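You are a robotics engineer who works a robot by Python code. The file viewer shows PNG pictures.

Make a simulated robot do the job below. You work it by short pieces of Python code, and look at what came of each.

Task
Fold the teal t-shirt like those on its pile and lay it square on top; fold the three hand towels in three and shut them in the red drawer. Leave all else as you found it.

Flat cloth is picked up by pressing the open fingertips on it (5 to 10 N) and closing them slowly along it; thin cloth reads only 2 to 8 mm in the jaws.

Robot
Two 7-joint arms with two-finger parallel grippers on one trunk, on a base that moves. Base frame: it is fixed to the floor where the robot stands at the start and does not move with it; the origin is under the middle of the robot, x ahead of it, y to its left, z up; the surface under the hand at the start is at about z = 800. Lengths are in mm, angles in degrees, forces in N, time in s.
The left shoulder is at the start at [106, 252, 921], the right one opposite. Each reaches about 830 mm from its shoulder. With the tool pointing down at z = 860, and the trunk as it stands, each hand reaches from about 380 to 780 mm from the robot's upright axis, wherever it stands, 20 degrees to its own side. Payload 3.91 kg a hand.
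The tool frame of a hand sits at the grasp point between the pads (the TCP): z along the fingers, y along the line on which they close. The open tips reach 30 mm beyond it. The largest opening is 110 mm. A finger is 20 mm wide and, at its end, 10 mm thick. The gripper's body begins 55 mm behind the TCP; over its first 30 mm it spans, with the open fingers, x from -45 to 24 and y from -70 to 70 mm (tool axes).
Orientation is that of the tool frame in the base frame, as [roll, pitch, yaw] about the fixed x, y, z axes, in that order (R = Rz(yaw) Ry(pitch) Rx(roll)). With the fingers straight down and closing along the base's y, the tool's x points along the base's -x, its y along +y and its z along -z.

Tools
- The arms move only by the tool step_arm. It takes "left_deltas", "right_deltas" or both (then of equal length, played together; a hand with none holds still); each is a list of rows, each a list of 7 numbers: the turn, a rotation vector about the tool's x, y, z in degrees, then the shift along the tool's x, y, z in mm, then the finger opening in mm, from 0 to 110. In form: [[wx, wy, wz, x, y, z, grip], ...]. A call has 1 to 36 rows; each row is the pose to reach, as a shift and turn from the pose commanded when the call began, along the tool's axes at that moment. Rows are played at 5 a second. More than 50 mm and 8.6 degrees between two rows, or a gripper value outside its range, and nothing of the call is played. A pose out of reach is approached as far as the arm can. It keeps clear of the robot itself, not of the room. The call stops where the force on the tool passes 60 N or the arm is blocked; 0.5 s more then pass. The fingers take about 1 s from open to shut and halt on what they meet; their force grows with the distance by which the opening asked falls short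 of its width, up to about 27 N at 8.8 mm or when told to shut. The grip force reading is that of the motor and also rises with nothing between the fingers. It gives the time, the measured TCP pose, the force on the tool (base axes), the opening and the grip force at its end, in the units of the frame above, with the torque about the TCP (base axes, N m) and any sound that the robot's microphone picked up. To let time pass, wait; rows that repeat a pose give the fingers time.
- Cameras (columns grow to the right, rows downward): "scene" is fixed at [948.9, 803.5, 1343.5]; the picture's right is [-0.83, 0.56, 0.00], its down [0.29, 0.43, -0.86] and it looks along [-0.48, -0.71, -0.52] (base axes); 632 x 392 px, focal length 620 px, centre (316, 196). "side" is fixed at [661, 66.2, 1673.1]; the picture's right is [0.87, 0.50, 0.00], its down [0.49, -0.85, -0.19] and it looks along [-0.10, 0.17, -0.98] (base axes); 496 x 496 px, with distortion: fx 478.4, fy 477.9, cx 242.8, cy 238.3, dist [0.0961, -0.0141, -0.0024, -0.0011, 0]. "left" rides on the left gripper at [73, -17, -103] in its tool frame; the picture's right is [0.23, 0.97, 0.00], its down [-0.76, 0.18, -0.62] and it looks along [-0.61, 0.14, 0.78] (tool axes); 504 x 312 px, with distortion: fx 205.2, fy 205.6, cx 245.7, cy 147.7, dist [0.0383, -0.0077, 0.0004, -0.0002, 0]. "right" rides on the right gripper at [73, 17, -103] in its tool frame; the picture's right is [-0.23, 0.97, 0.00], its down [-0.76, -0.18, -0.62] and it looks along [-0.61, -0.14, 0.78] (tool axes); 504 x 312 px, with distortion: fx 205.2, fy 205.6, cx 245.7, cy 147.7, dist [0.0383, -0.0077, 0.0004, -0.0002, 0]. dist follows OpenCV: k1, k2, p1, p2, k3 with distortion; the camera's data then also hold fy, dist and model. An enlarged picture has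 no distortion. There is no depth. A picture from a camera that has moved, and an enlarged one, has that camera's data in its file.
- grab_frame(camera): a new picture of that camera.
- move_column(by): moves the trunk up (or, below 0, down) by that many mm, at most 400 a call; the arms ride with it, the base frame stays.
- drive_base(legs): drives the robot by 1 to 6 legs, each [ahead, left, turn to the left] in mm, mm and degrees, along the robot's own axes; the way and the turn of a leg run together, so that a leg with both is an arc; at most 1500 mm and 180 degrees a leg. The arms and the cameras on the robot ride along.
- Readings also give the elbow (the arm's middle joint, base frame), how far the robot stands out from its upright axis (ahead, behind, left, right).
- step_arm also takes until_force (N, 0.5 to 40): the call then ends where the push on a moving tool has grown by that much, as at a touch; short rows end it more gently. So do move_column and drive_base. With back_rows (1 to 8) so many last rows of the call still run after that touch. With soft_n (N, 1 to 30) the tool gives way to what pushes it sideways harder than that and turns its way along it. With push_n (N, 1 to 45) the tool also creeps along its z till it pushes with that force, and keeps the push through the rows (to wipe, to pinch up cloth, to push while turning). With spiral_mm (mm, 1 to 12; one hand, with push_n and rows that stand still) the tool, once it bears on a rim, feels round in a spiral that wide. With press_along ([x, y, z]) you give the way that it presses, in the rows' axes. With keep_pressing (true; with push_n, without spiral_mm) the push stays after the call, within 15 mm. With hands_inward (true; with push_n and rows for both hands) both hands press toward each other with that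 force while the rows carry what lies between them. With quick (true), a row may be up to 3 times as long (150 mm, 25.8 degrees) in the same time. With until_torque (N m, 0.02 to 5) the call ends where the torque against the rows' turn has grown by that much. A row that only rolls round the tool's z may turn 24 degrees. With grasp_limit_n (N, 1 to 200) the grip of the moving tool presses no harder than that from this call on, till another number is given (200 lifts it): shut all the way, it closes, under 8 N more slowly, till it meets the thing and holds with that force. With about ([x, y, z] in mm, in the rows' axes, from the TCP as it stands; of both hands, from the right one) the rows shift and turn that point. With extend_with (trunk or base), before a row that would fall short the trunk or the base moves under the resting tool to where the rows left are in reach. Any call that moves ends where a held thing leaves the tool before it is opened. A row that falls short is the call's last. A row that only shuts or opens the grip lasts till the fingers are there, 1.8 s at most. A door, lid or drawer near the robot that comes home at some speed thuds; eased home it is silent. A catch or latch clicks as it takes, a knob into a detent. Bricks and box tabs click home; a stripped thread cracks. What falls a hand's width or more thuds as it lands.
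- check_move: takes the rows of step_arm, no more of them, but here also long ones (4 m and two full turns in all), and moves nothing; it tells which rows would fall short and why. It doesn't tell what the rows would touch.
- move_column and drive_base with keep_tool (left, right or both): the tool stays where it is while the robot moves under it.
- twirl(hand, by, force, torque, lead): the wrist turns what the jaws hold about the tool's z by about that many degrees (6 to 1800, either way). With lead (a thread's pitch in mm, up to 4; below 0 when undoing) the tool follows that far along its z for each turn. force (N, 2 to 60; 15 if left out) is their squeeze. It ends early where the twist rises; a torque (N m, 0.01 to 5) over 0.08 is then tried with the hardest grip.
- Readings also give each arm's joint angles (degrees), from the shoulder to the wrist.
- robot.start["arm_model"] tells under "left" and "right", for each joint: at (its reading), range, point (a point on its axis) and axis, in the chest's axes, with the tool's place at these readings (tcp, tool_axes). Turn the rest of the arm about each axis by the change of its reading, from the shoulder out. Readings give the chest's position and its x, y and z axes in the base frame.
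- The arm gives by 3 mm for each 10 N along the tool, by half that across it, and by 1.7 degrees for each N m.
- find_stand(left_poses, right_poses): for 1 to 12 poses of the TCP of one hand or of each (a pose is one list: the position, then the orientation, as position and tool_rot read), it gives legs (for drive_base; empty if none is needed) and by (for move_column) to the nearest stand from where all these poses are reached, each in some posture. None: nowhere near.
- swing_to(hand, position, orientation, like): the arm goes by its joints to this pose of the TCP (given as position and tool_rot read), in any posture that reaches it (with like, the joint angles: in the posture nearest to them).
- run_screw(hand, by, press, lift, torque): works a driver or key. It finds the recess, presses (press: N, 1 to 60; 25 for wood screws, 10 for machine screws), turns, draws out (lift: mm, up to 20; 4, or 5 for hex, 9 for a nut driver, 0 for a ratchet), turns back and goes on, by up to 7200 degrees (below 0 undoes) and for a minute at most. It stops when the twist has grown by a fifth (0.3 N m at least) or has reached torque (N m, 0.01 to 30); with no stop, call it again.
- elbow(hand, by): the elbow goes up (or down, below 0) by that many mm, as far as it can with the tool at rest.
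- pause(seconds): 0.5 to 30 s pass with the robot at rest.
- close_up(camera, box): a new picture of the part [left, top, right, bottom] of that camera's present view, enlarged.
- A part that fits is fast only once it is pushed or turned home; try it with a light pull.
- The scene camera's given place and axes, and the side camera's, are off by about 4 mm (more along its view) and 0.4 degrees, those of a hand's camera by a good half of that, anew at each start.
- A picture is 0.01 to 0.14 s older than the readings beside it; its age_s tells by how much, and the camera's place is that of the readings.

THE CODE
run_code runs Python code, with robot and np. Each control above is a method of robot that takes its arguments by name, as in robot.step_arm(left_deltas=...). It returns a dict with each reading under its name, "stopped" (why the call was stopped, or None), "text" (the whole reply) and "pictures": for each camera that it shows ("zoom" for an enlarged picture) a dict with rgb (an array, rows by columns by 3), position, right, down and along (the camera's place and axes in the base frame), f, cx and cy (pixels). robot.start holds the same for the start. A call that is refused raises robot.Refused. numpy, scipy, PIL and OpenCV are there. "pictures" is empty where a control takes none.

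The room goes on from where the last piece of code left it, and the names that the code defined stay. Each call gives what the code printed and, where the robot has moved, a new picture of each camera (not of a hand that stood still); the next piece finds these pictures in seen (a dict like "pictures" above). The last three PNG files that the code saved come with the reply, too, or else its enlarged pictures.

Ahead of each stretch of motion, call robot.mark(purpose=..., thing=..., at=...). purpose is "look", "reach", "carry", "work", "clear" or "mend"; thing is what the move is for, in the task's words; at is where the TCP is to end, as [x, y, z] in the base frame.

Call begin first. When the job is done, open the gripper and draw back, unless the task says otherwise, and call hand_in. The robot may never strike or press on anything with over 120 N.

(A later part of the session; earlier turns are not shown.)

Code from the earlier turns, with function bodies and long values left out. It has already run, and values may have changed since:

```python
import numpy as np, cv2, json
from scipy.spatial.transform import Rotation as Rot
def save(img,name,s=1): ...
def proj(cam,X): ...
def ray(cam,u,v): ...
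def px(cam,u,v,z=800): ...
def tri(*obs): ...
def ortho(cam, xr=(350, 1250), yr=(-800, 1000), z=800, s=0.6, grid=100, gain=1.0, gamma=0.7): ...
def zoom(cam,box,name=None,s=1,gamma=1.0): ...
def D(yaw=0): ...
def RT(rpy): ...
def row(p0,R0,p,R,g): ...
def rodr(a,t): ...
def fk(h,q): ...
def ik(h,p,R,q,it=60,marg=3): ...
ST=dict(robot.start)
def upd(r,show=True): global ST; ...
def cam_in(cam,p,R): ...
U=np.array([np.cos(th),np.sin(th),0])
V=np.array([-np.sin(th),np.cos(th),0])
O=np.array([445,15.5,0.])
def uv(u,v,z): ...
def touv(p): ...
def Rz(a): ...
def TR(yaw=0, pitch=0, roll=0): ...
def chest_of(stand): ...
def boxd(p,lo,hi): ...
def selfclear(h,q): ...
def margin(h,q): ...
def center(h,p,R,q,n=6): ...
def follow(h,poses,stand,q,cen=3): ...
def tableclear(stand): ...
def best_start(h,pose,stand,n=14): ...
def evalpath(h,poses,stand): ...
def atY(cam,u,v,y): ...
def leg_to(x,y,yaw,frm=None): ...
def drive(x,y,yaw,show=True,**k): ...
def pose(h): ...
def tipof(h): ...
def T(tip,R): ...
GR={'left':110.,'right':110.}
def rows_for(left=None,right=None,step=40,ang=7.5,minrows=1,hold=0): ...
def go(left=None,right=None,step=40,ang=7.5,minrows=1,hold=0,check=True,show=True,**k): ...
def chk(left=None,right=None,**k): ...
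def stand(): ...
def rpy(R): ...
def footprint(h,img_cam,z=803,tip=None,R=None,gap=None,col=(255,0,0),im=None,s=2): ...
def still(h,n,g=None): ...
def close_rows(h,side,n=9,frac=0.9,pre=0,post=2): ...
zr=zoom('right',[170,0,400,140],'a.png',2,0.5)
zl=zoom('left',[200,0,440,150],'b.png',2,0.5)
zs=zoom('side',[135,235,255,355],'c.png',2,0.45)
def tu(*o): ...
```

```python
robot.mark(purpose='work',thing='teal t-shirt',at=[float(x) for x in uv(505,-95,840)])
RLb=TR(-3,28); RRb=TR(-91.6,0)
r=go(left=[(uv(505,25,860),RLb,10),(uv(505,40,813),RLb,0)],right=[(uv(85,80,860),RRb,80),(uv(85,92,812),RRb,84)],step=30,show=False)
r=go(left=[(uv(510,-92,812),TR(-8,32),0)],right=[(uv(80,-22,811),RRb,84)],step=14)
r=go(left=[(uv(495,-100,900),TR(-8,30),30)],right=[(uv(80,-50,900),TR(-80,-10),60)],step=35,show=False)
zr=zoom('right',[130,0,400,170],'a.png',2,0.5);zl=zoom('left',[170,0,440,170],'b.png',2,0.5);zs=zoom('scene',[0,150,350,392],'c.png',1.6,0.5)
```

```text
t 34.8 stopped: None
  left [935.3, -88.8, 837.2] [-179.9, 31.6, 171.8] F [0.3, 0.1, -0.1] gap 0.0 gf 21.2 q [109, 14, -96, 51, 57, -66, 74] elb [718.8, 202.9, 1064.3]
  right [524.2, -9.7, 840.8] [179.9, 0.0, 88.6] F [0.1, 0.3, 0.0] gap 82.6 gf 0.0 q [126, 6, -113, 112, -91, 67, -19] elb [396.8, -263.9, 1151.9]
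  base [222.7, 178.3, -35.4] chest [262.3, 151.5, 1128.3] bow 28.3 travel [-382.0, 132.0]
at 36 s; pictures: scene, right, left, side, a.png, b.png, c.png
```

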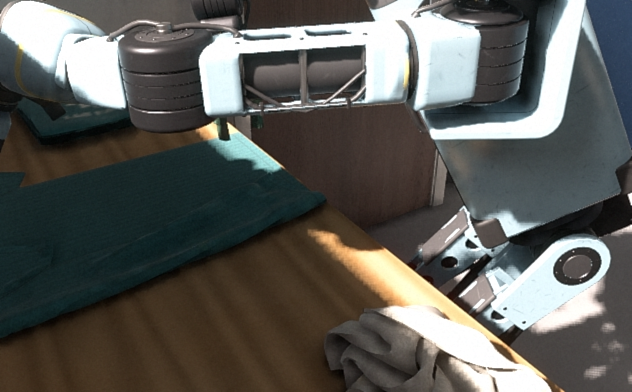

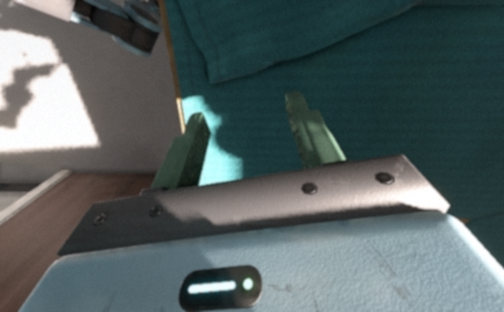

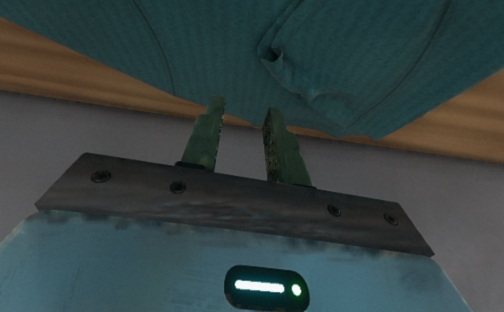

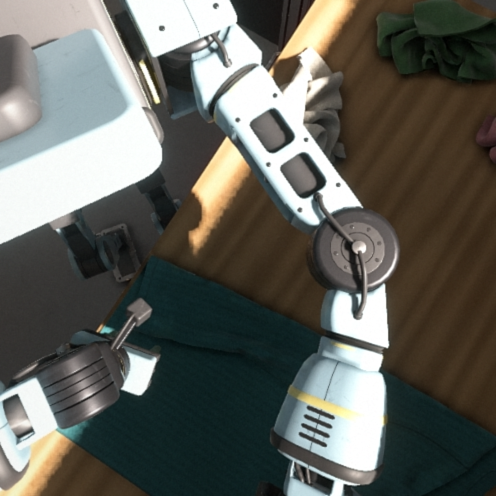

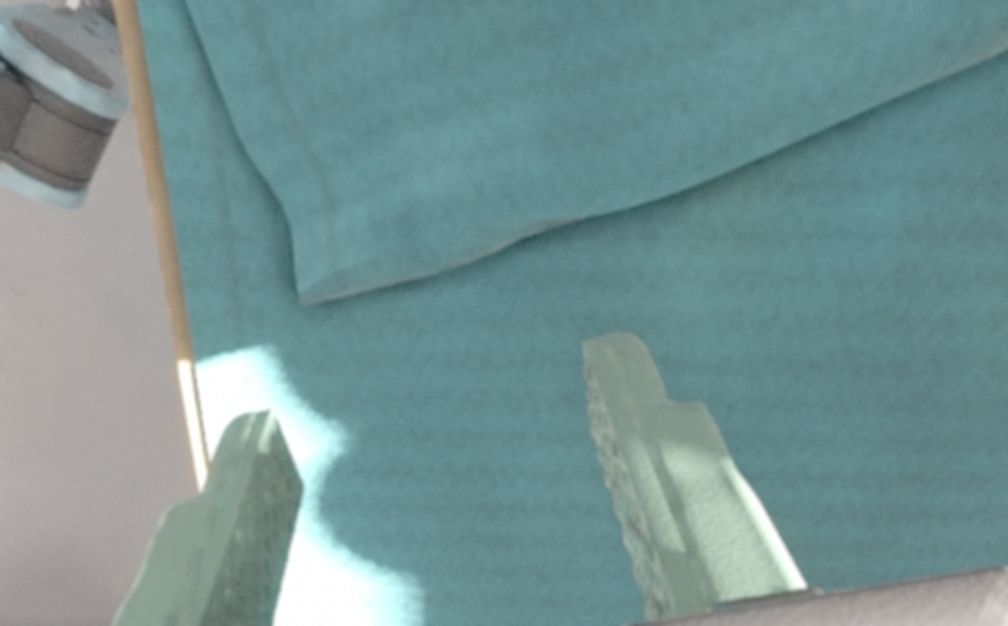

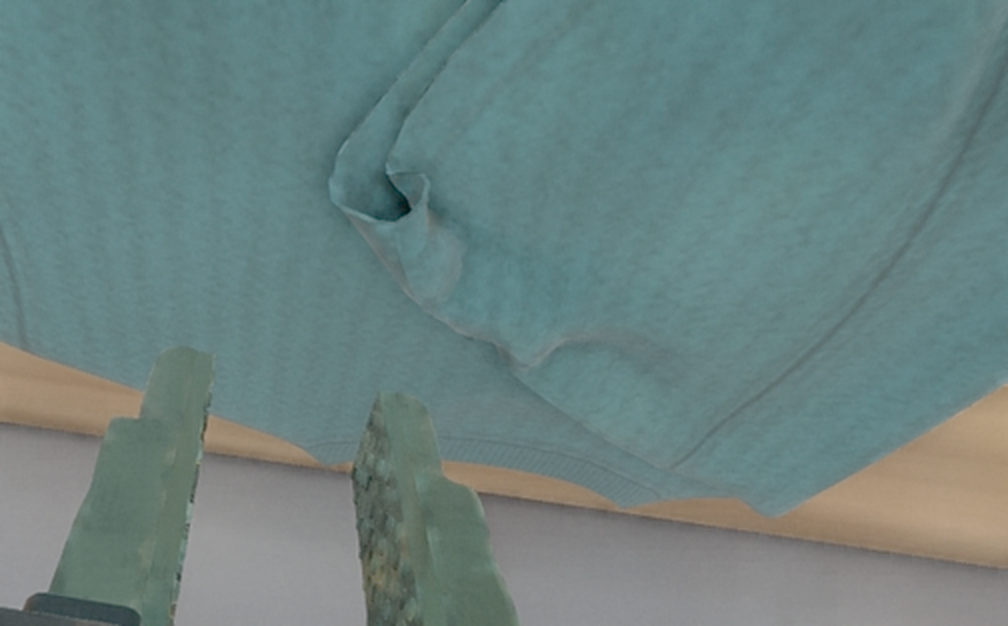

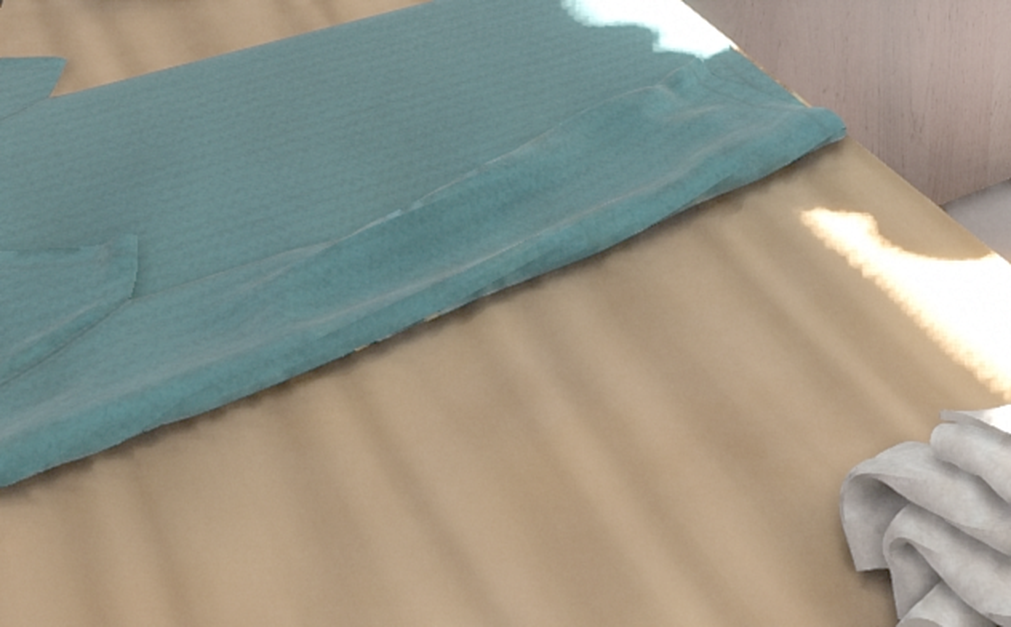

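```python
def ortho_uv(cam,ur=(-60,760),vr=(-420,420),z=805,s=1.1,grid=50,gamma=0.5,gain=1.0):
    c=dict(cam); Rm=np.array([U,V,[0,0,1]]); c['position']=Rm@(cam['position']-O)
    for k in ('right','down','along'): c[k]=Rm@cam[k]
    return ortho(c,xr=ur,yr=vr,z=z,s=s,grid=grid,gamma=gamma,gain=gain)
def grab(c): return robot.grab_frame(camera=c)['pictures'][c]
save(ortho_uv(grab('side')),'a.png'); save(ortho_uv(grab('scene')),'b.png')
```

```text
at 36 s; pictures: a.png, b.png
```

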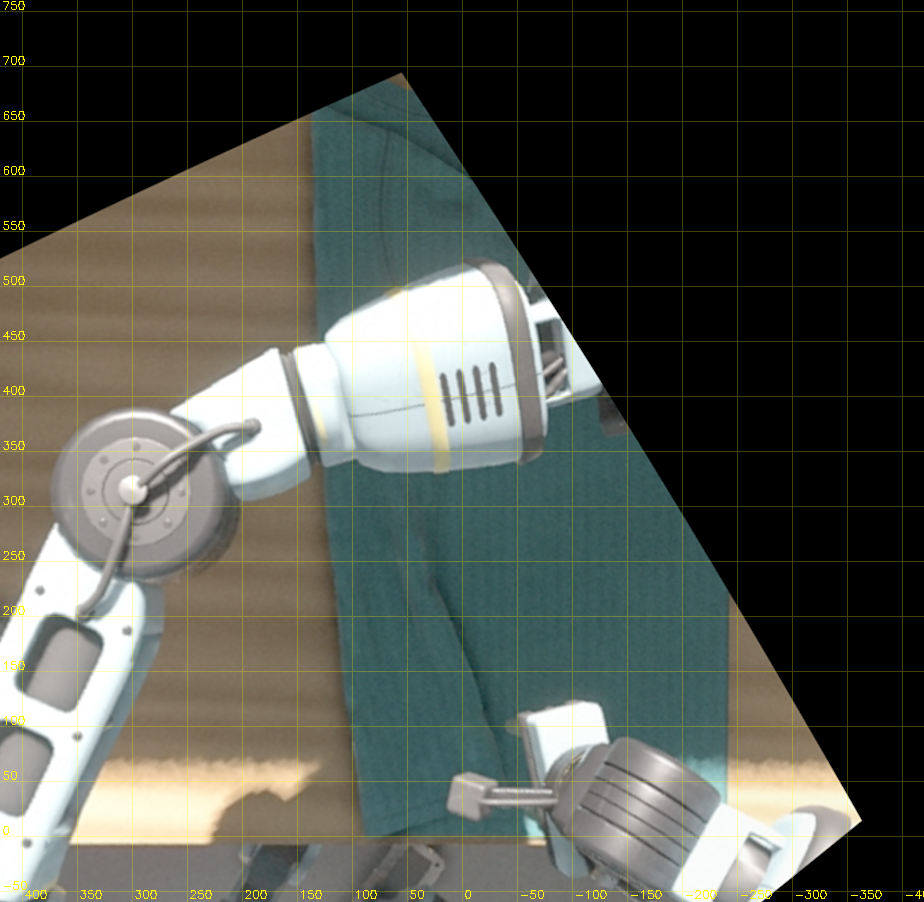

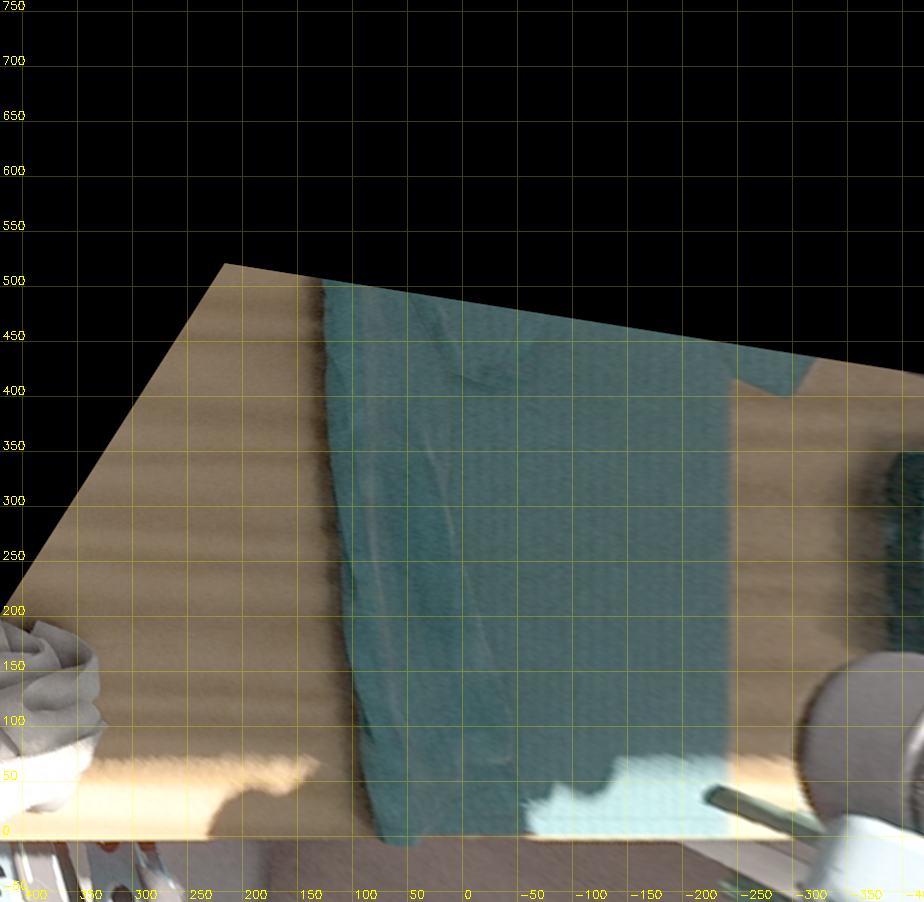

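```python
robot.mark(purpose='mend',thing='teal t-shirt',at=[float(x) for x in uv(72,105,838)])
r=go(right=[(uv(72,15,850),TR(-85,0),84),(uv(72,22,807.5),TR(-85,0),84)],step=30)
r=go(right=[(uv(72,104,807.5),TR(-100,0),84)],step=12)
save(ortho_uv(grab('side')),'a.png'); zs=zoom('scene',[0,150,350,392],'c.png',1.6,0.5)
```

```text
t 37.5 stopped: None
  left [922.7, -96.5, 926.2] [-180.0, 30.1, 172.1] F [0.2, 0.1, -0.4] gap 30.4 gf 0.0 q [117, 16, -93, 57, 62, -76, 73] elb [726.0, 206.9, 1108.0]
  right [518.4, 35.6, 838.1] [179.9, 0.1, 94.8] F [0.1, 0.2, 0.8] gap 81.9 gf 0.5 q [128, -1, -113, 112, -90, 65, -19] elb [421.0, -227.1, 1156.9]
  base [222.7, 178.3, -35.4] chest [262.7, 151.1, 1126.6] bow 28.5 travel [-382.0, 132.0]
t 39.6 stopped: None
  left [922.5, -96.6, 926.0] [-180.0, 30.1, 172.1] F [-0.2, 0.0, -0.4] gap 30.4 gf 0.0 q [117, 16, -93, 57, 62, -76, 73] elb [726.0, 206.9, 1108.0]
  right [519.7, 117.3, 838.0] [-179.8, 0.0, 80.1] F [0.0, -0.1, 0.5] gap 84.2 gf 0.0 q [125, -14, -110, 105, -89, 68, 2] elb [450.1, -160.0, 1143.9]
  base [222.7, 178.3, -35.4] chest [262.6, 151.1, 1126.6] bow 28.5 travel [-382.0, 132.0]
at 40 s; pictures: scene, right, side, a.png, c.png
```

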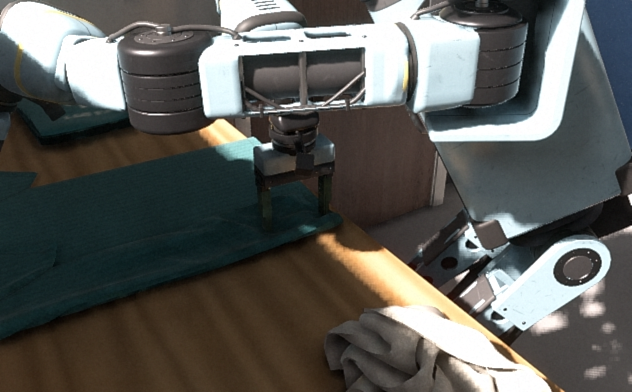

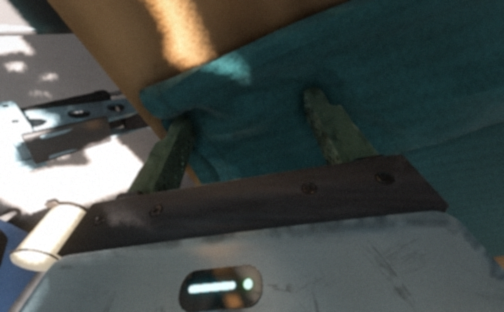

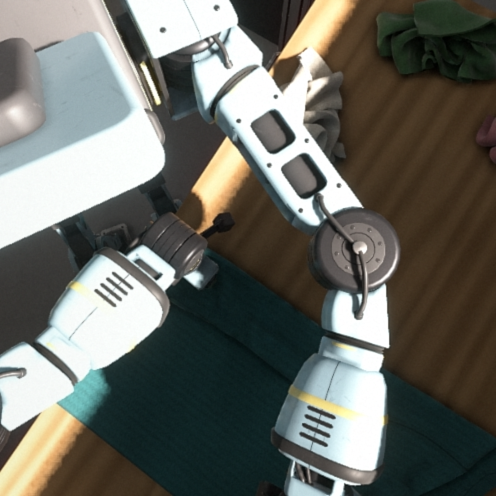

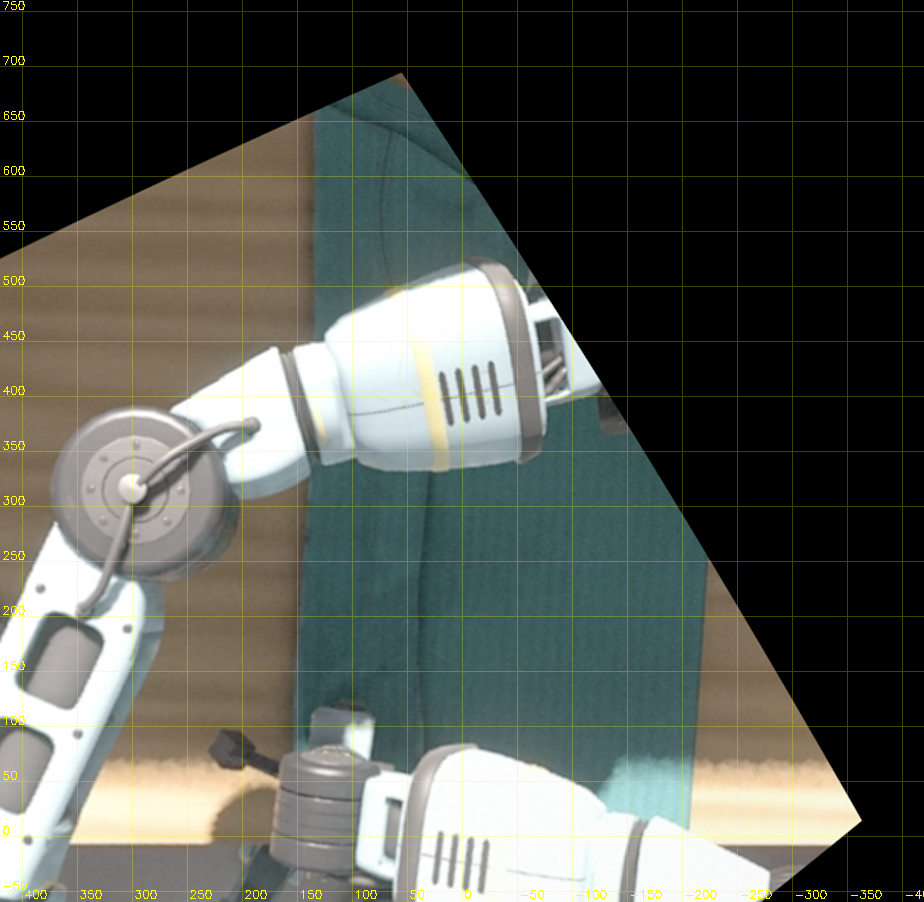

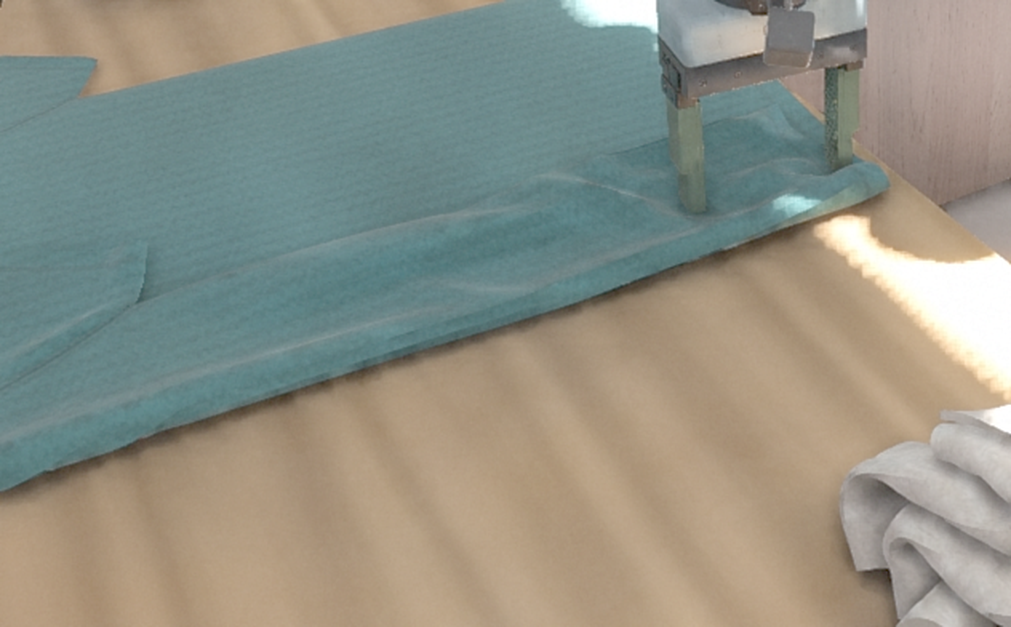

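```python
robot.mark(purpose='clear',thing='teal t-shirt',at=[600,-230,980])
r=go(right=[(uv(72,104,840),TR(-100,0),80),(uv(90,30,920),TR(-90,5),70),([620,-250,950],TR(-75,10),56)],step=45)
save(ortho_uv(grab('side')),'a.png'); save(ortho_uv(grab('scene')),'b.png'); save(ortho_uv(grab('left')),'c.png')
```

```text
t 42.5 stopped: None
  left [922.7, -96.3, 926.1] [-180.0, 30.1, 172.1] F [0.0, 0.3, -0.2] gap 30.4 gf 0.1 q [117, 16, -93, 56, 62, -76, 73] elb [726.0, 206.9, 1109.1]
  right [617.8, -246.4, 978.0] [179.8, 10.0, 105.0] F [0.0, 0.3, 0.0] gap 57.0 gf 0.1 q [134, 23, -104, 88, -85, 85, -77] elb [323.1, -327.0, 1197.0]
  base [222.7, 178.3, -35.4] chest [262.2, 151.6, 1127.9] bow 28.3 travel [-382.0, 132.0]
at 43 s; pictures: scene, right, side, a.png, b.png, c.png
```

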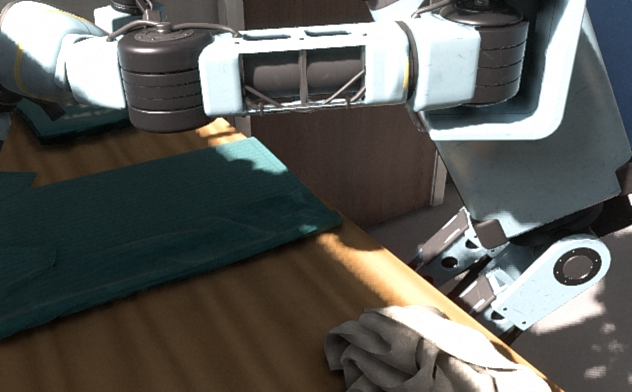

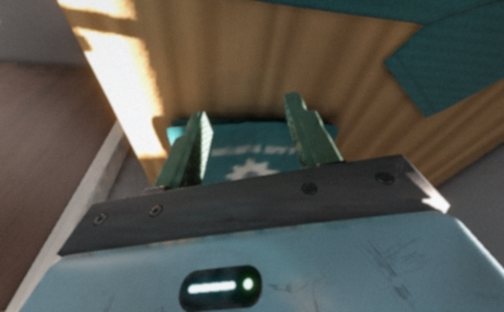

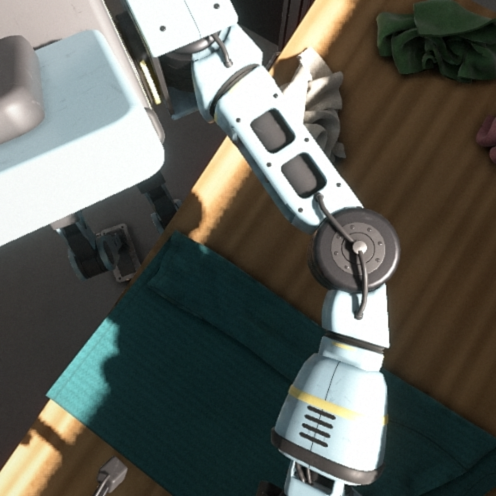

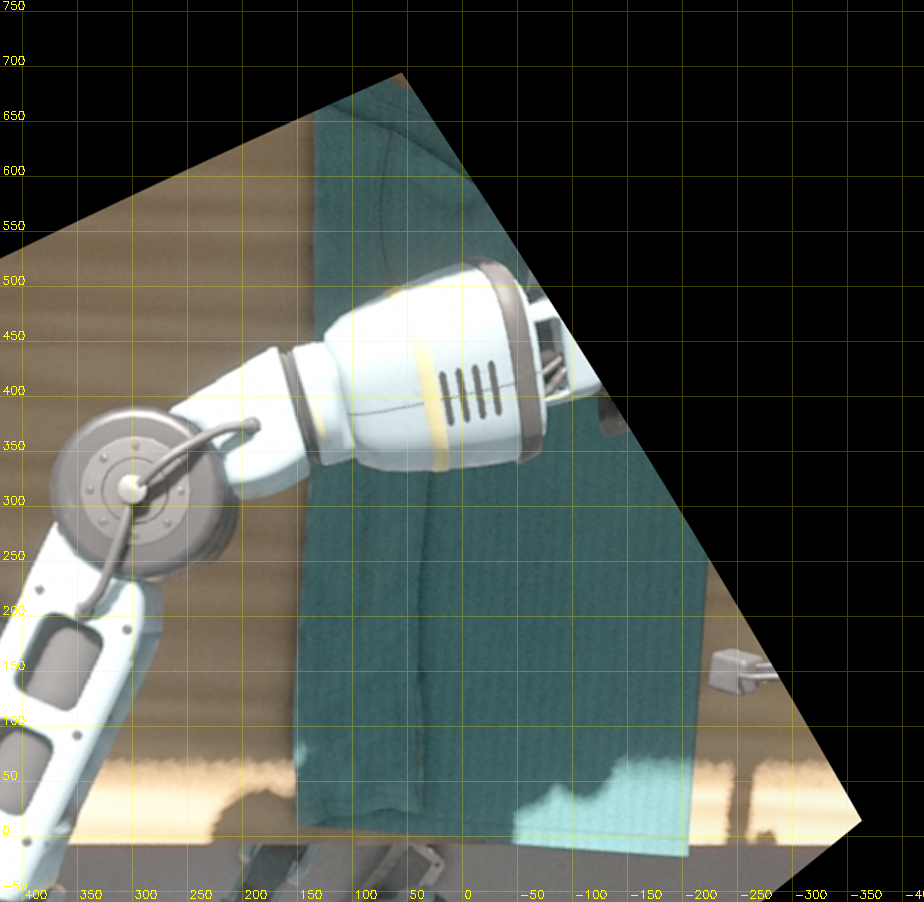

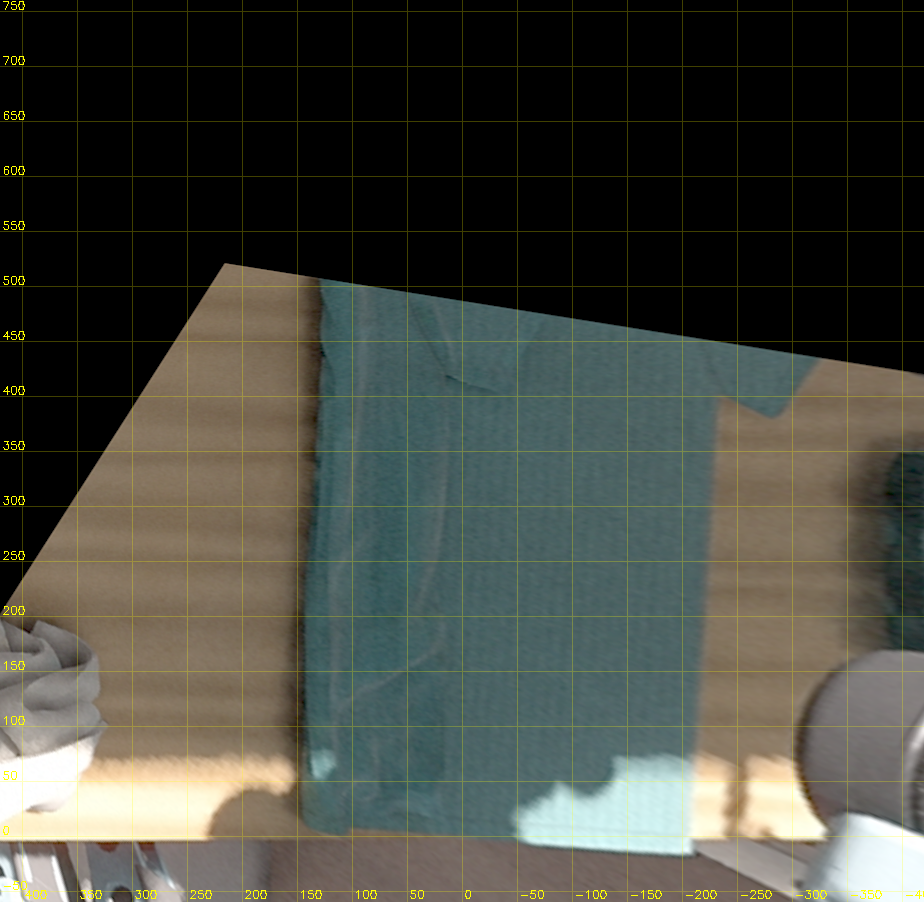

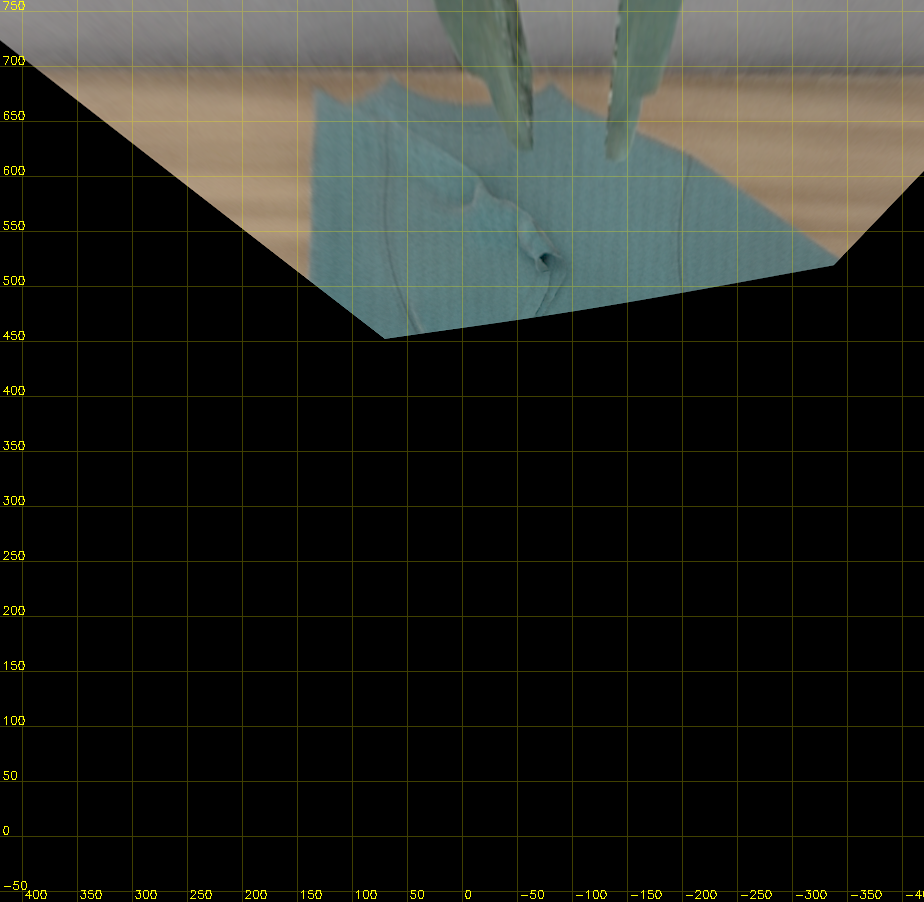

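```python
zr=zoom('right',[340,0,504,130],'a.png',2,0.5); zp=zoom('right',[150,80,360,210],'b.png',2,0.5)
cr=seen['right']
print('cuff out',touv(px(cr,428,116,803)),'cuff in',touv(px(cr,384,62,803)),'armpit',touv(px(cr,421,25,803)))
print('pile',px(cr,167,127,822),px(cr,337,127,822))
def Rx_(a): return Rot.from_rotvec(np.radians(a)*U)
for A,B in [((228,-290,35),(232,-160,35)),((240,-330,35),(245,-130,35)),((250,-350,33),(256,-80,33))]:
    print(A,B,tableclear(A),tableclear(B))
    for l0,l1 in ((0,60),(-20,62),(-30,65)):
        n1=[(uv(30,-195,803),TR(84.5,-l0)),(uv(40,-150,860),TR(84.5,-15))]
        n2=[(uv(40,-110,860),TR(84.5,-15)),(uv(45,-55,815),TR(84.5,-l1))]
        f=lambda L:[(T(t,R),R) for t,R in L]
        print('  near',l0,l1,evalpath('left',f(n1),A),evalpath('left',f(n2),B))
    for l0,l1 in ((-25,45),(-30,60)):
        R0=TR(70,-l0); 
        f1=[(uv(480,-345,803),R0),(uv(490,-250,910),Rx_(-25)*R0)]
        f2=[(uv(490,-50,910),Rx_(-45)*R0),(uv(500,55,825),Rx_(-(l1-l0))*R0)]
        print('  far opt1',l0,l1,evalpath('right',f(f1),A),evalpath('right',f(f2),B))
    f1=[(uv(503,-322,803),TR(-3,15)),(uv(505,-200,938),TR(-3,18))]
    f2=[(uv(505,-70,938),TR(-3,18)),(uv(510,25,820),TR(-3,30,-8))]
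    print('  far opt2',evalpath('right',f(f1),A),evalpath('right',f(f2),B))
```

```text
cuff out [ 504.2 -374.4] cuff in [ 374.7 -285.5] armpit [ 392.8 -241.1]
pile [ 505.8 -379.   822. ] [ 779.3 -379.5  822. ]
(228, -290, 35) (232, -160, 35) 97.04598121472388 96.6773537886264
  near 0 60 (0, 20, 67, [[114, 0, -105, 120, -101, 79, -8], [115, 18, -96, 124, -90, 72, -25]]) (0, 24, 59, [[118, 2, -98, 120, -91, 68, -13], [90, 30, -91, 110, -62, 52, -73]])
  near -20 62 (0, 9, 31, [[113, -14, -107, 114, -102, 98, -1], [111, 18, -91, 124, -92, 77, -26]]) (0, 24, 59, [[118, 2, -98, 120, -91, 68, -13], [88, 30, -90, 109, -61, 53, -75]])
  near -30 65 (0, 4, 18, [[108, -19, -107, 109, -104, 111, 0], [106, 18, -87, 124, -94, 82, -26]]) (0, 24, 59, [[118, 2, -98, 120, -91, 68, -13], [86, 30, -89, 107, -58, 53, -79]])
  far opt1 -25 45 (0, 26, 203, [[105, 76, -93, 96, 93, -50, -18], [121, 50, -91, 83, 84, -89, -4]]) (110, 9, 158, [[128, 22, -112, 54, 92, -96, -9], [115, -3, -120, 25, 87, -106, -16]])
  far opt1 -30 60 (0, 31, 209, [[103, 78, -93, 97, 95, -44, -21], [120, 53, -90, 86, 83, -84, -4]]) (144, 3, 157, [[127, 27, -108, 61, 89, -94, -6], [114, -6, -124, 25, 82, -112, -20]])
  far opt2 (0, 30, 192, [[115, 61, -102, 92, -107, 70, -106], [126, 43, -96, 82, -102, 85, -103]]) (0, 32, 177, [[129, 43, -101, 82, -99, 83, -103], [117, 20, -108, 60, -114, 77, -91]])
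(240, -330, 35) (245, -130, 35) 83.93379428529687 84.52007145480887
  near 0 60 (0, 17, 79, [[116, 7, -106, 125, -102, 78, -11], [117, 26, -97, 127, -88, 71, -31]]) (0, 20, 35, [[117, -3, -97, 121, -93, 69, -7], [90, 28, -93, 113, -67, 48, -67]])
  near -20 62 (0, 15, 42, [[118, -8, -110, 120, -101, 93, -1], [116, 26, -96, 127, -89, 73, -31]]) (0, 20, 35, [[117, -3, -97, 121, -93, 69, -7], [88, 28, -92, 112, -65, 48, -70]])
  near -30 65 (0, 8, 30, [[117, -15, -112, 116, -100, 102, 2], [114, 26, -94, 127, -90, 75, -31]]) (0, 20, 35, [[117, -3, -97, 121, -93, 69, -7], [86, 29, -91, 111, -62, 49, -74]])
  far opt1 -25 45 (0, 27, 195, [[105, 72, -93, 98, 88, -50, -10], [121, 44, -93, 80, 84, -88, -1]]) (80, 10, 162, [[130, 29, -113, 66, 92, -96, -4], [115, -2, -121, 26, 88, -105, -16]])
  far opt1 -30 60 (0, 31, 200, [[104, 74, -93, 99, 89, -44, -12], [120, 48, -91, 85, 83, -84, 0]]) (109, 3, 160, [[129, 33, -109, 71, 89, -94, -2], [107, -13, -128, 5, 80, -111, -31]])
  far opt2 (0, 30, 184, [[115, 55, -103, 91, -108, 71, -101], [126, 37, -97, 78, -101, 85, -101]]) (0, 31, 180, [[129, 49, -101, 89, -101, 84, -101], [117, 26, -108, 72, -116, 79, -87]])
(250, -350, 33) (256, -80, 33) 78.34595809511197 79.88713986023345
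  near 0 60 (0, 14, 81, [[116, 13, -107, 130, -103, 78, -10], [118, 32, -99, 130, -88, 71, -32]]) (0, 3, 5, [[77, -12, -77, 119, 62, -110, 169], [58, 19, -63, 117, 85, -73, 127]])
  near -20 62 (0, 14, 46, [[121, -4, -112, 125, -101, 90, 2], [119, 32, -100, 130, -88, 70, -32]]) (0, 3, 5, [[77, -12, -77, 119, 62, -110, 169], [57, 19, -63, 116, 87, -72, 125]])
  near -30 65 (0, 12, 35, [[120, -11, -114, 121, -99, 98, 6], [118, 32, -98, 131, -88, 71, -32]]) (0, 3, 5, [[77, -12, -77, 119, 62, -110, 169], [56, 20, -62, 115, 89, -71, 121]])
  far opt1 -25 45 (0, 27, 186, [[106, 67, -93, 98, 85, -51, -6], [122, 38, -94, 77, 85, -88, 0]]) (41, 3, 162, [[132, 35, -113, 76, 91, -96, -2], [108, -10, -124, 5, 85, -105, -29]])
  far opt1 -30 60 (0, 31, 191, [[104, 69, -93, 99, 86, -45, -7], [121, 42, -92, 82, 84, -84, 1]]) (74, 3, 162, [[130, 39, -109, 81, 88, -94, -1], [106, -13, -130, 5, 80, -111, -32]])
  far opt2 (0, 30, 177, [[116, 49, -103, 89, -107, 72, -99], [126, 31, -98, 74, -100, 85, -100]]) (0, 31, 184, [[129, 54, -100, 96, -101, 84, -102], [118, 32, -108, 82, -119, 80, -85]])
at 43 s; pictures: a.png, b.png
```

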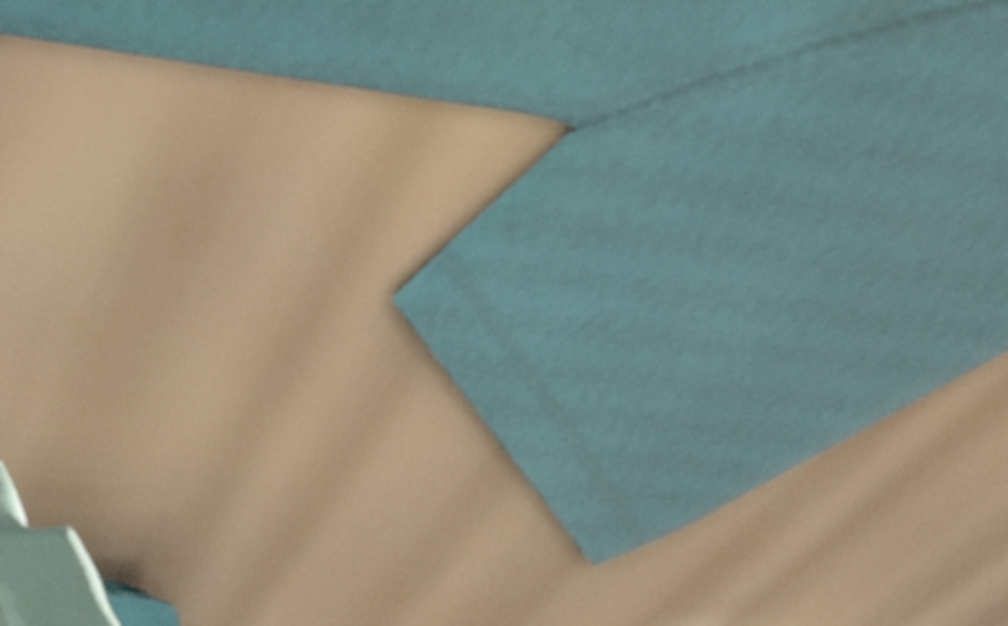

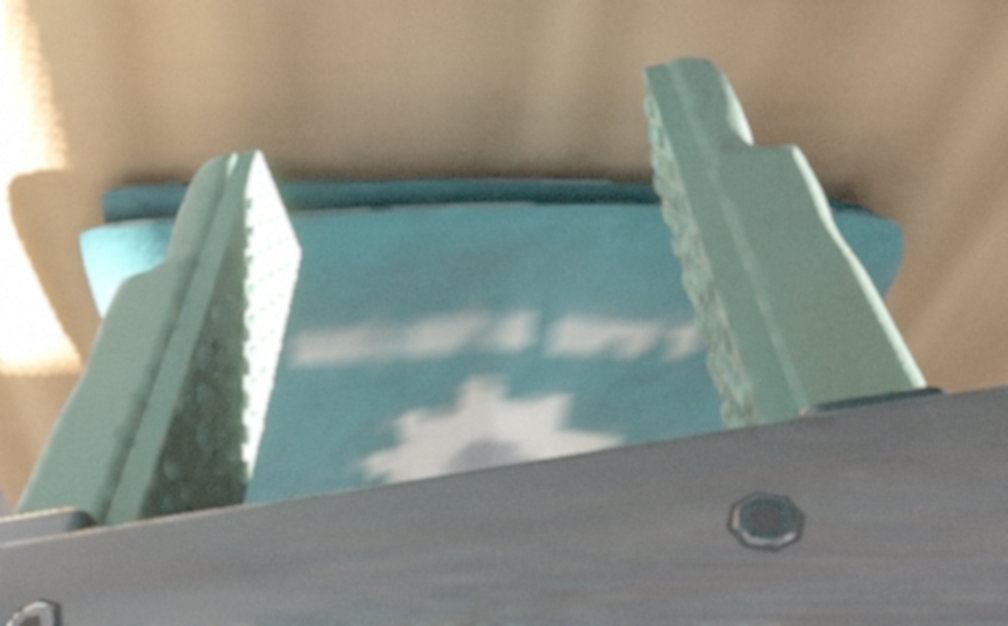

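```python
robot.mark(purpose='reach',thing='teal t-shirt',at=[float(x) for x in uv(503,-322,832)])
r=drive(238,-300,35)
RN=TR(84.5,12); RF=TR(-4,15)
chk(left=[(uv(130,0,900),TR(60,15),40),(uv(30,-170,865),TR(80,12),40),(uv(30,-195,822),RN,40)],right=[(uv(440,-220,920),TR(-4,15),56),(uv(503,-315,865),RF,52),(uv(505,-324,822),RF,52)],step=45)
```

```text
t 47.3 stopped: None
  left [732.8, 277.7, 925.8] [180.0, 30.1, -117.4] F [0.2, 0.3, -0.4] gap 30.4 gf 0.0 q [117, 16, -93, 57, 62, -76, 73] elb [381.1, 194.0, 1108.8]
  right [771.6, -59.2, 977.8] [179.8, 10.1, 175.5] F [-0.1, 0.0, 0.0] gap 57.0 gf 0.1 q [134, 23, -104, 88, -85, 85, -77] elb [749.0, -364.1, 1197.0]
  base [237.9, -287.6, 35.2] chest [278.7, -261.6, 1127.9] bow 28.4 travel [-383.0, 132.0]
15 every row is in reach
at 47 s; pictures: scene, right, left, side
```

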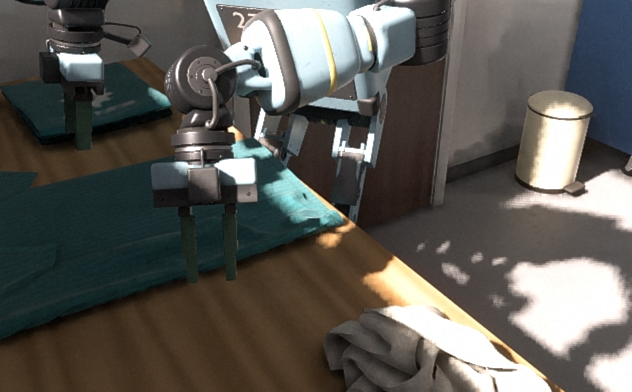

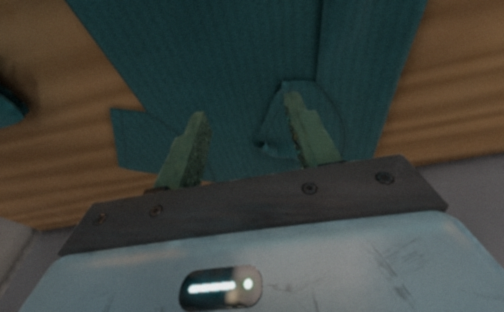

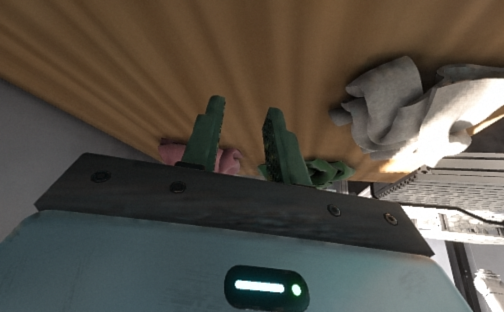

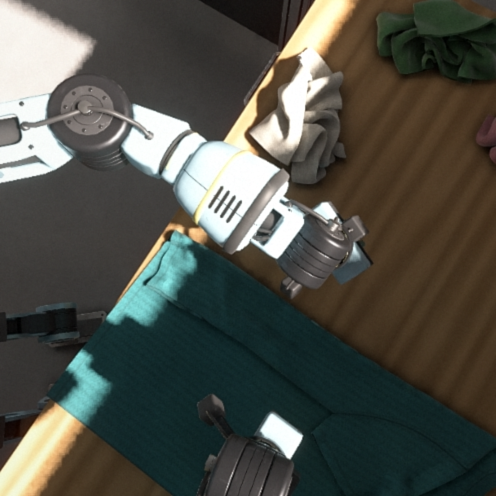

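```python
r=go(left=[(uv(130,0,900),TR(60,15),40),(uv(30,-170,865),TR(80,12),40),(uv(30,-195,818),RN,40)],right=[(uv(440,-220,920),TR(-4,15),56),(uv(503,-315,865),RF,52),(uv(505,-324,820),RF,52)],step=45)
zl=zoom('left',[150,50,350,175]);zr=zoom('right',[150,50,350,175])
im=footprint('left',zl);im=footprint('left',zl,z=None,col=(255,255,0),im=im);save(im,'a.png')
im=footprint('right',zr);im=footprint('right',zr,z=None,col=(255,255,0),im=im);save(im,'b.png')
```

```text
t 51.0 stopped: None
  left [467.5, -186.4, 847.6] [-180.0, 12.1, -95.7] F [-0.6, 0.0, -0.2] gap 40.0 gf 0.1 q [95, -6, -93, 120, 68, -113, 173] elb [429.0, 75.9, 984.2]
  right [933.1, -321.8, 848.9] [-179.8, 14.8, 176.0] F [-0.5, 0.2, 0.0] gap 51.1 gf 0.1 q [127, 61, -116, 95, -103, 67, -102] elb [750.0, -577.0, 1132.0]
  base [237.8, -287.5, 35.2] chest [278.5, -261.3, 1127.4] bow 28.4 travel [-383.0, 132.0]
at 51 s; pictures: scene, right, left, side, a.png, b.png
```

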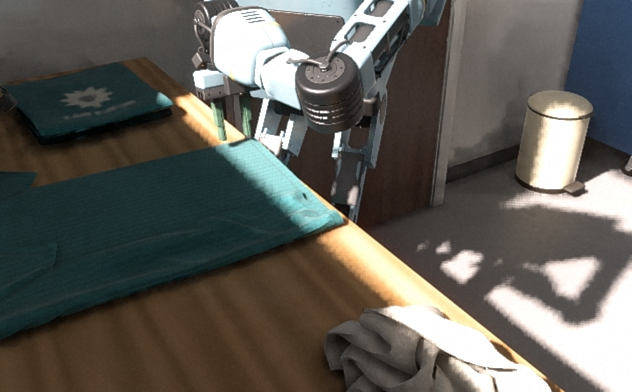

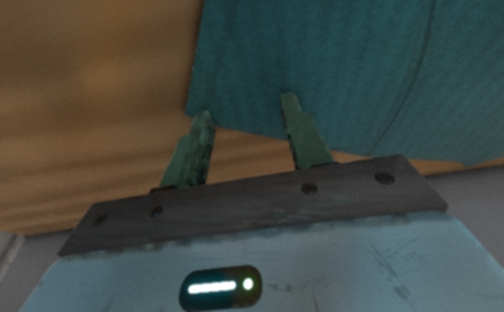

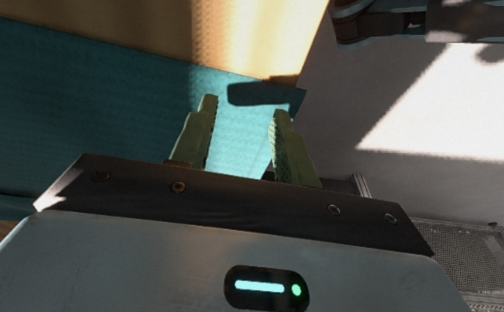

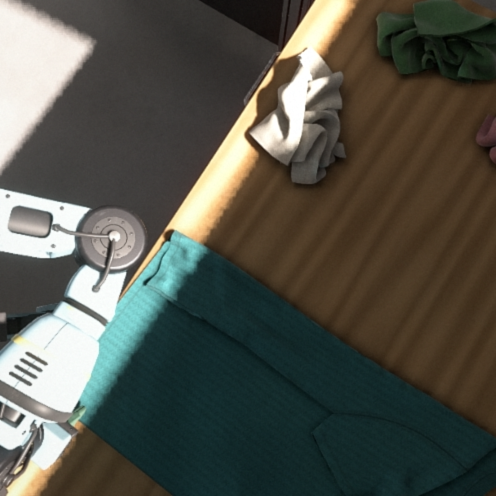

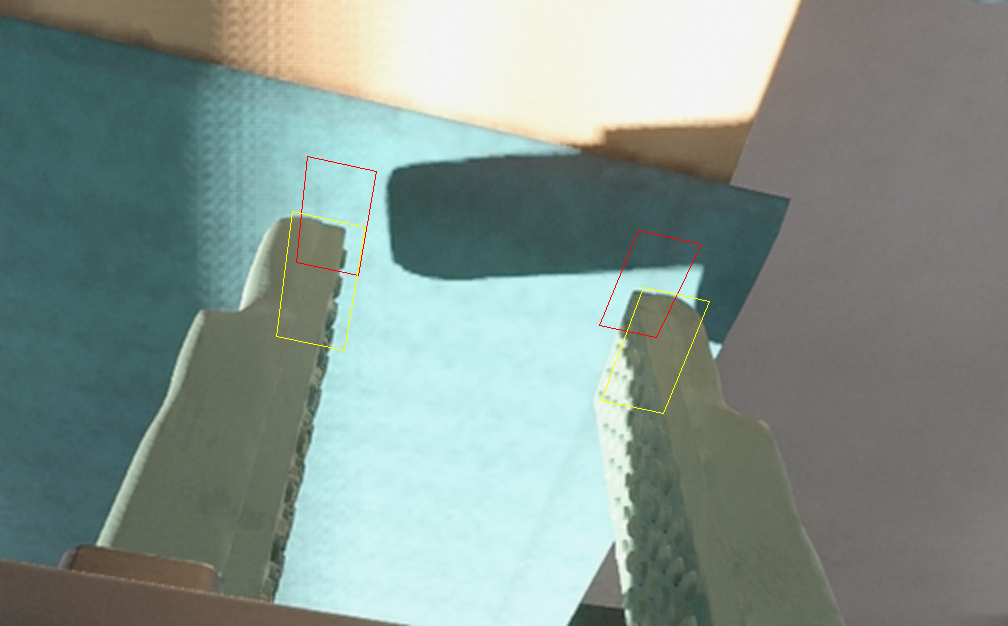

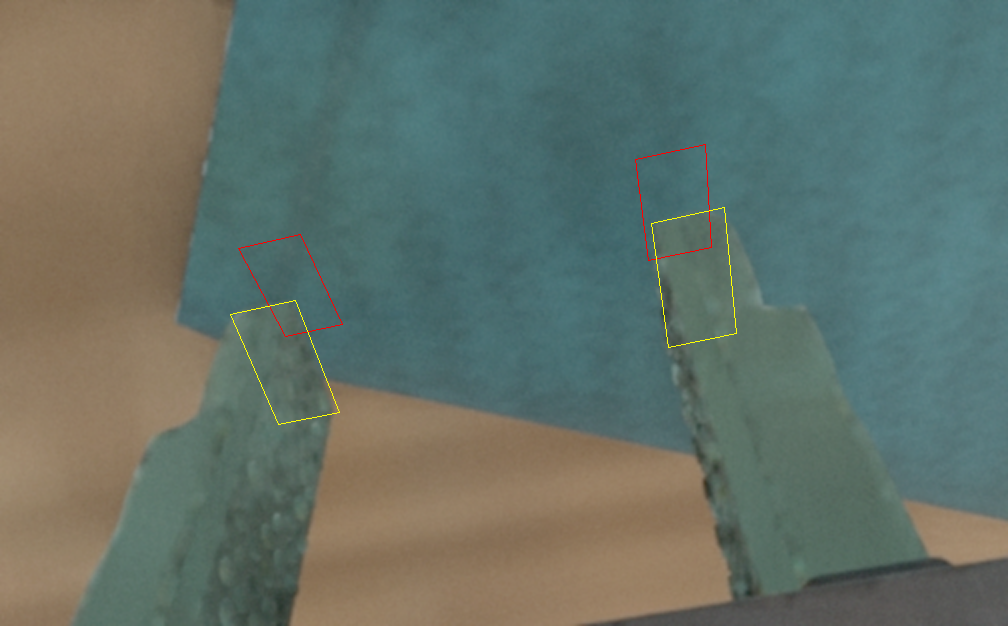

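```python
RN2=TR(80,8)
chk(left=[(uv(30,-198,803),RN2,40),(uv(48,-198,803),RN2,0),(uv(48,-180,832),TR(84,-10),0),(uv(48,-135,850),TR(86,-35),0)],
    right=[(uv(505,-329,803),RF,52),(uv(505,-305,803),RF,0),(uv(505,-265,895),RF,0),(uv(507,-203,938),TR(-4,18),0)])
# the lay, as seen from the stand 130 mm further left
sh=-130*V
chk(left=[(uv(48,-180,832),TR(84,-10),0),(uv(48,-135,850)+sh*0.5,TR(86,-35),0),(uv(48,-135,850)+sh,TR(86,-35),0),(uv(48,-72,817)+sh,TR(88,-65),0)],
    right=[(uv(505,-265,895),RF,0),(uv(507,-203,938),TR(-4,18),0),(uv(510,-30,895)+sh,TR(-4,24),0),(uv(510,25,818)+sh,TR(-4,30,-10),0)])
```

```text
9 every row is in reach
14 every row is in reach
at 51 s; pictures: scene, side
```

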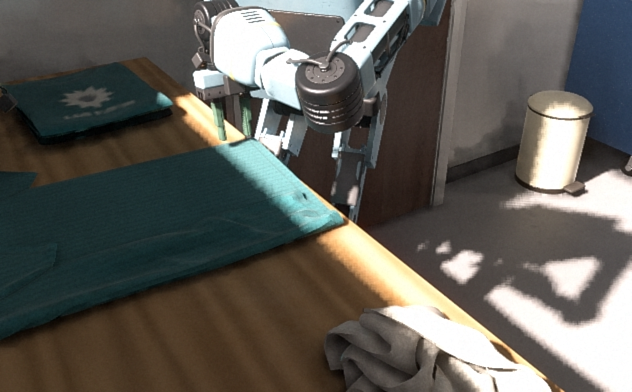

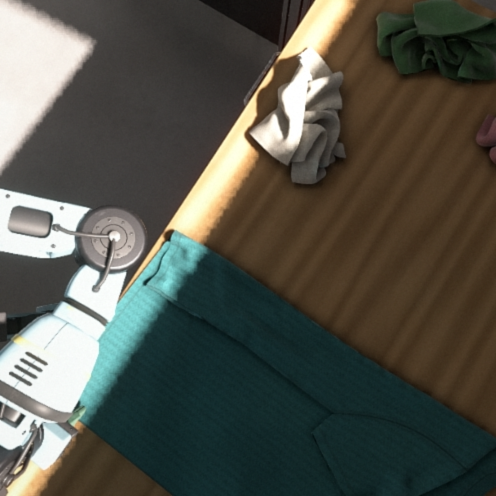

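```python
r=go(left=[(uv(30,-198,808),RN2,40)],right=[(uv(505,-329,810),RF,52)],step=10,show=False)
r=upd(robot.step_arm(left_deltas=still('left',5),right_deltas=still('right',5),push_n=7))
print(tipof('left'),tipof('right'))
if min(ST['left_wrist_force'][2],ST['right_wrist_force'][2])>4:
    r=upd(robot.step_arm(left_deltas=close_rows('left',-1,n=8,post=3),right_deltas=close_rows('right',+1,n=8,post=3),push_n=7))
    GR['left']=GR['right']=0.
print(touv(tipof('left')),touv(tipof('right')))
zl=zoom('left',[150,50,350,175],'a.png',2,0.6);zr=zoom('right',[150,50,350,175],'b.png',2,0.6)
```

```text
t 53.0 stopped: None
  left [469.2, -186.5, 831.7] [-179.9, 7.9, -99.9] F [-0.2, -0.2, 7.8] gap 40.0 gf 0.0 q [96, -3, -96, 120, 67, -105, 167] elb [424.0, 93.3, 992.9]
  right [933.8, -326.9, 835.5] [179.7, 15.1, 175.9] F [-2.0, -0.3, 8.1] gap 51.3 gf 0.2 q [125, 61, -117, 95, -104, 65, -102] elb [749.1, -579.1, 1128.0]
  base [237.8, -287.6, 35.1] chest [277.4, -262.1, 1128.4] bow 28.3 travel [-383.0, 132.0]
[ 470.  -182.4  802. ] [ 941.6 -327.3  806.5]
t 55.5 stopped: None
  left [486.6, -189.5, 831.7] [179.7, 8.0, -100.0] F [-0.9, 1.5, 5.2] gap 5.3 gf 3.6 q [97, -4, -95, 116, 67, -104, 165] elb [428.1, 86.9, 995.1]
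  right [935.8, -303.6, 835.5] [179.8, 15.7, 176.1] F [-0.4, -2.2, 8.0] gap 3.0 gf 21.7 q [124, 58, -116, 93, -104, 65, -100] elb [755.9, -559.1, 1126.9]
  base [237.8, -287.6, 35.1] chest [277.6, -262.0, 1128.3] bow 28.3 travel [-383.0, 132.0]
[  47.8 -199.6] [ 507.6 -305.4]
at 56 s; pictures: scene, right, left, side, a.png, b.png
```

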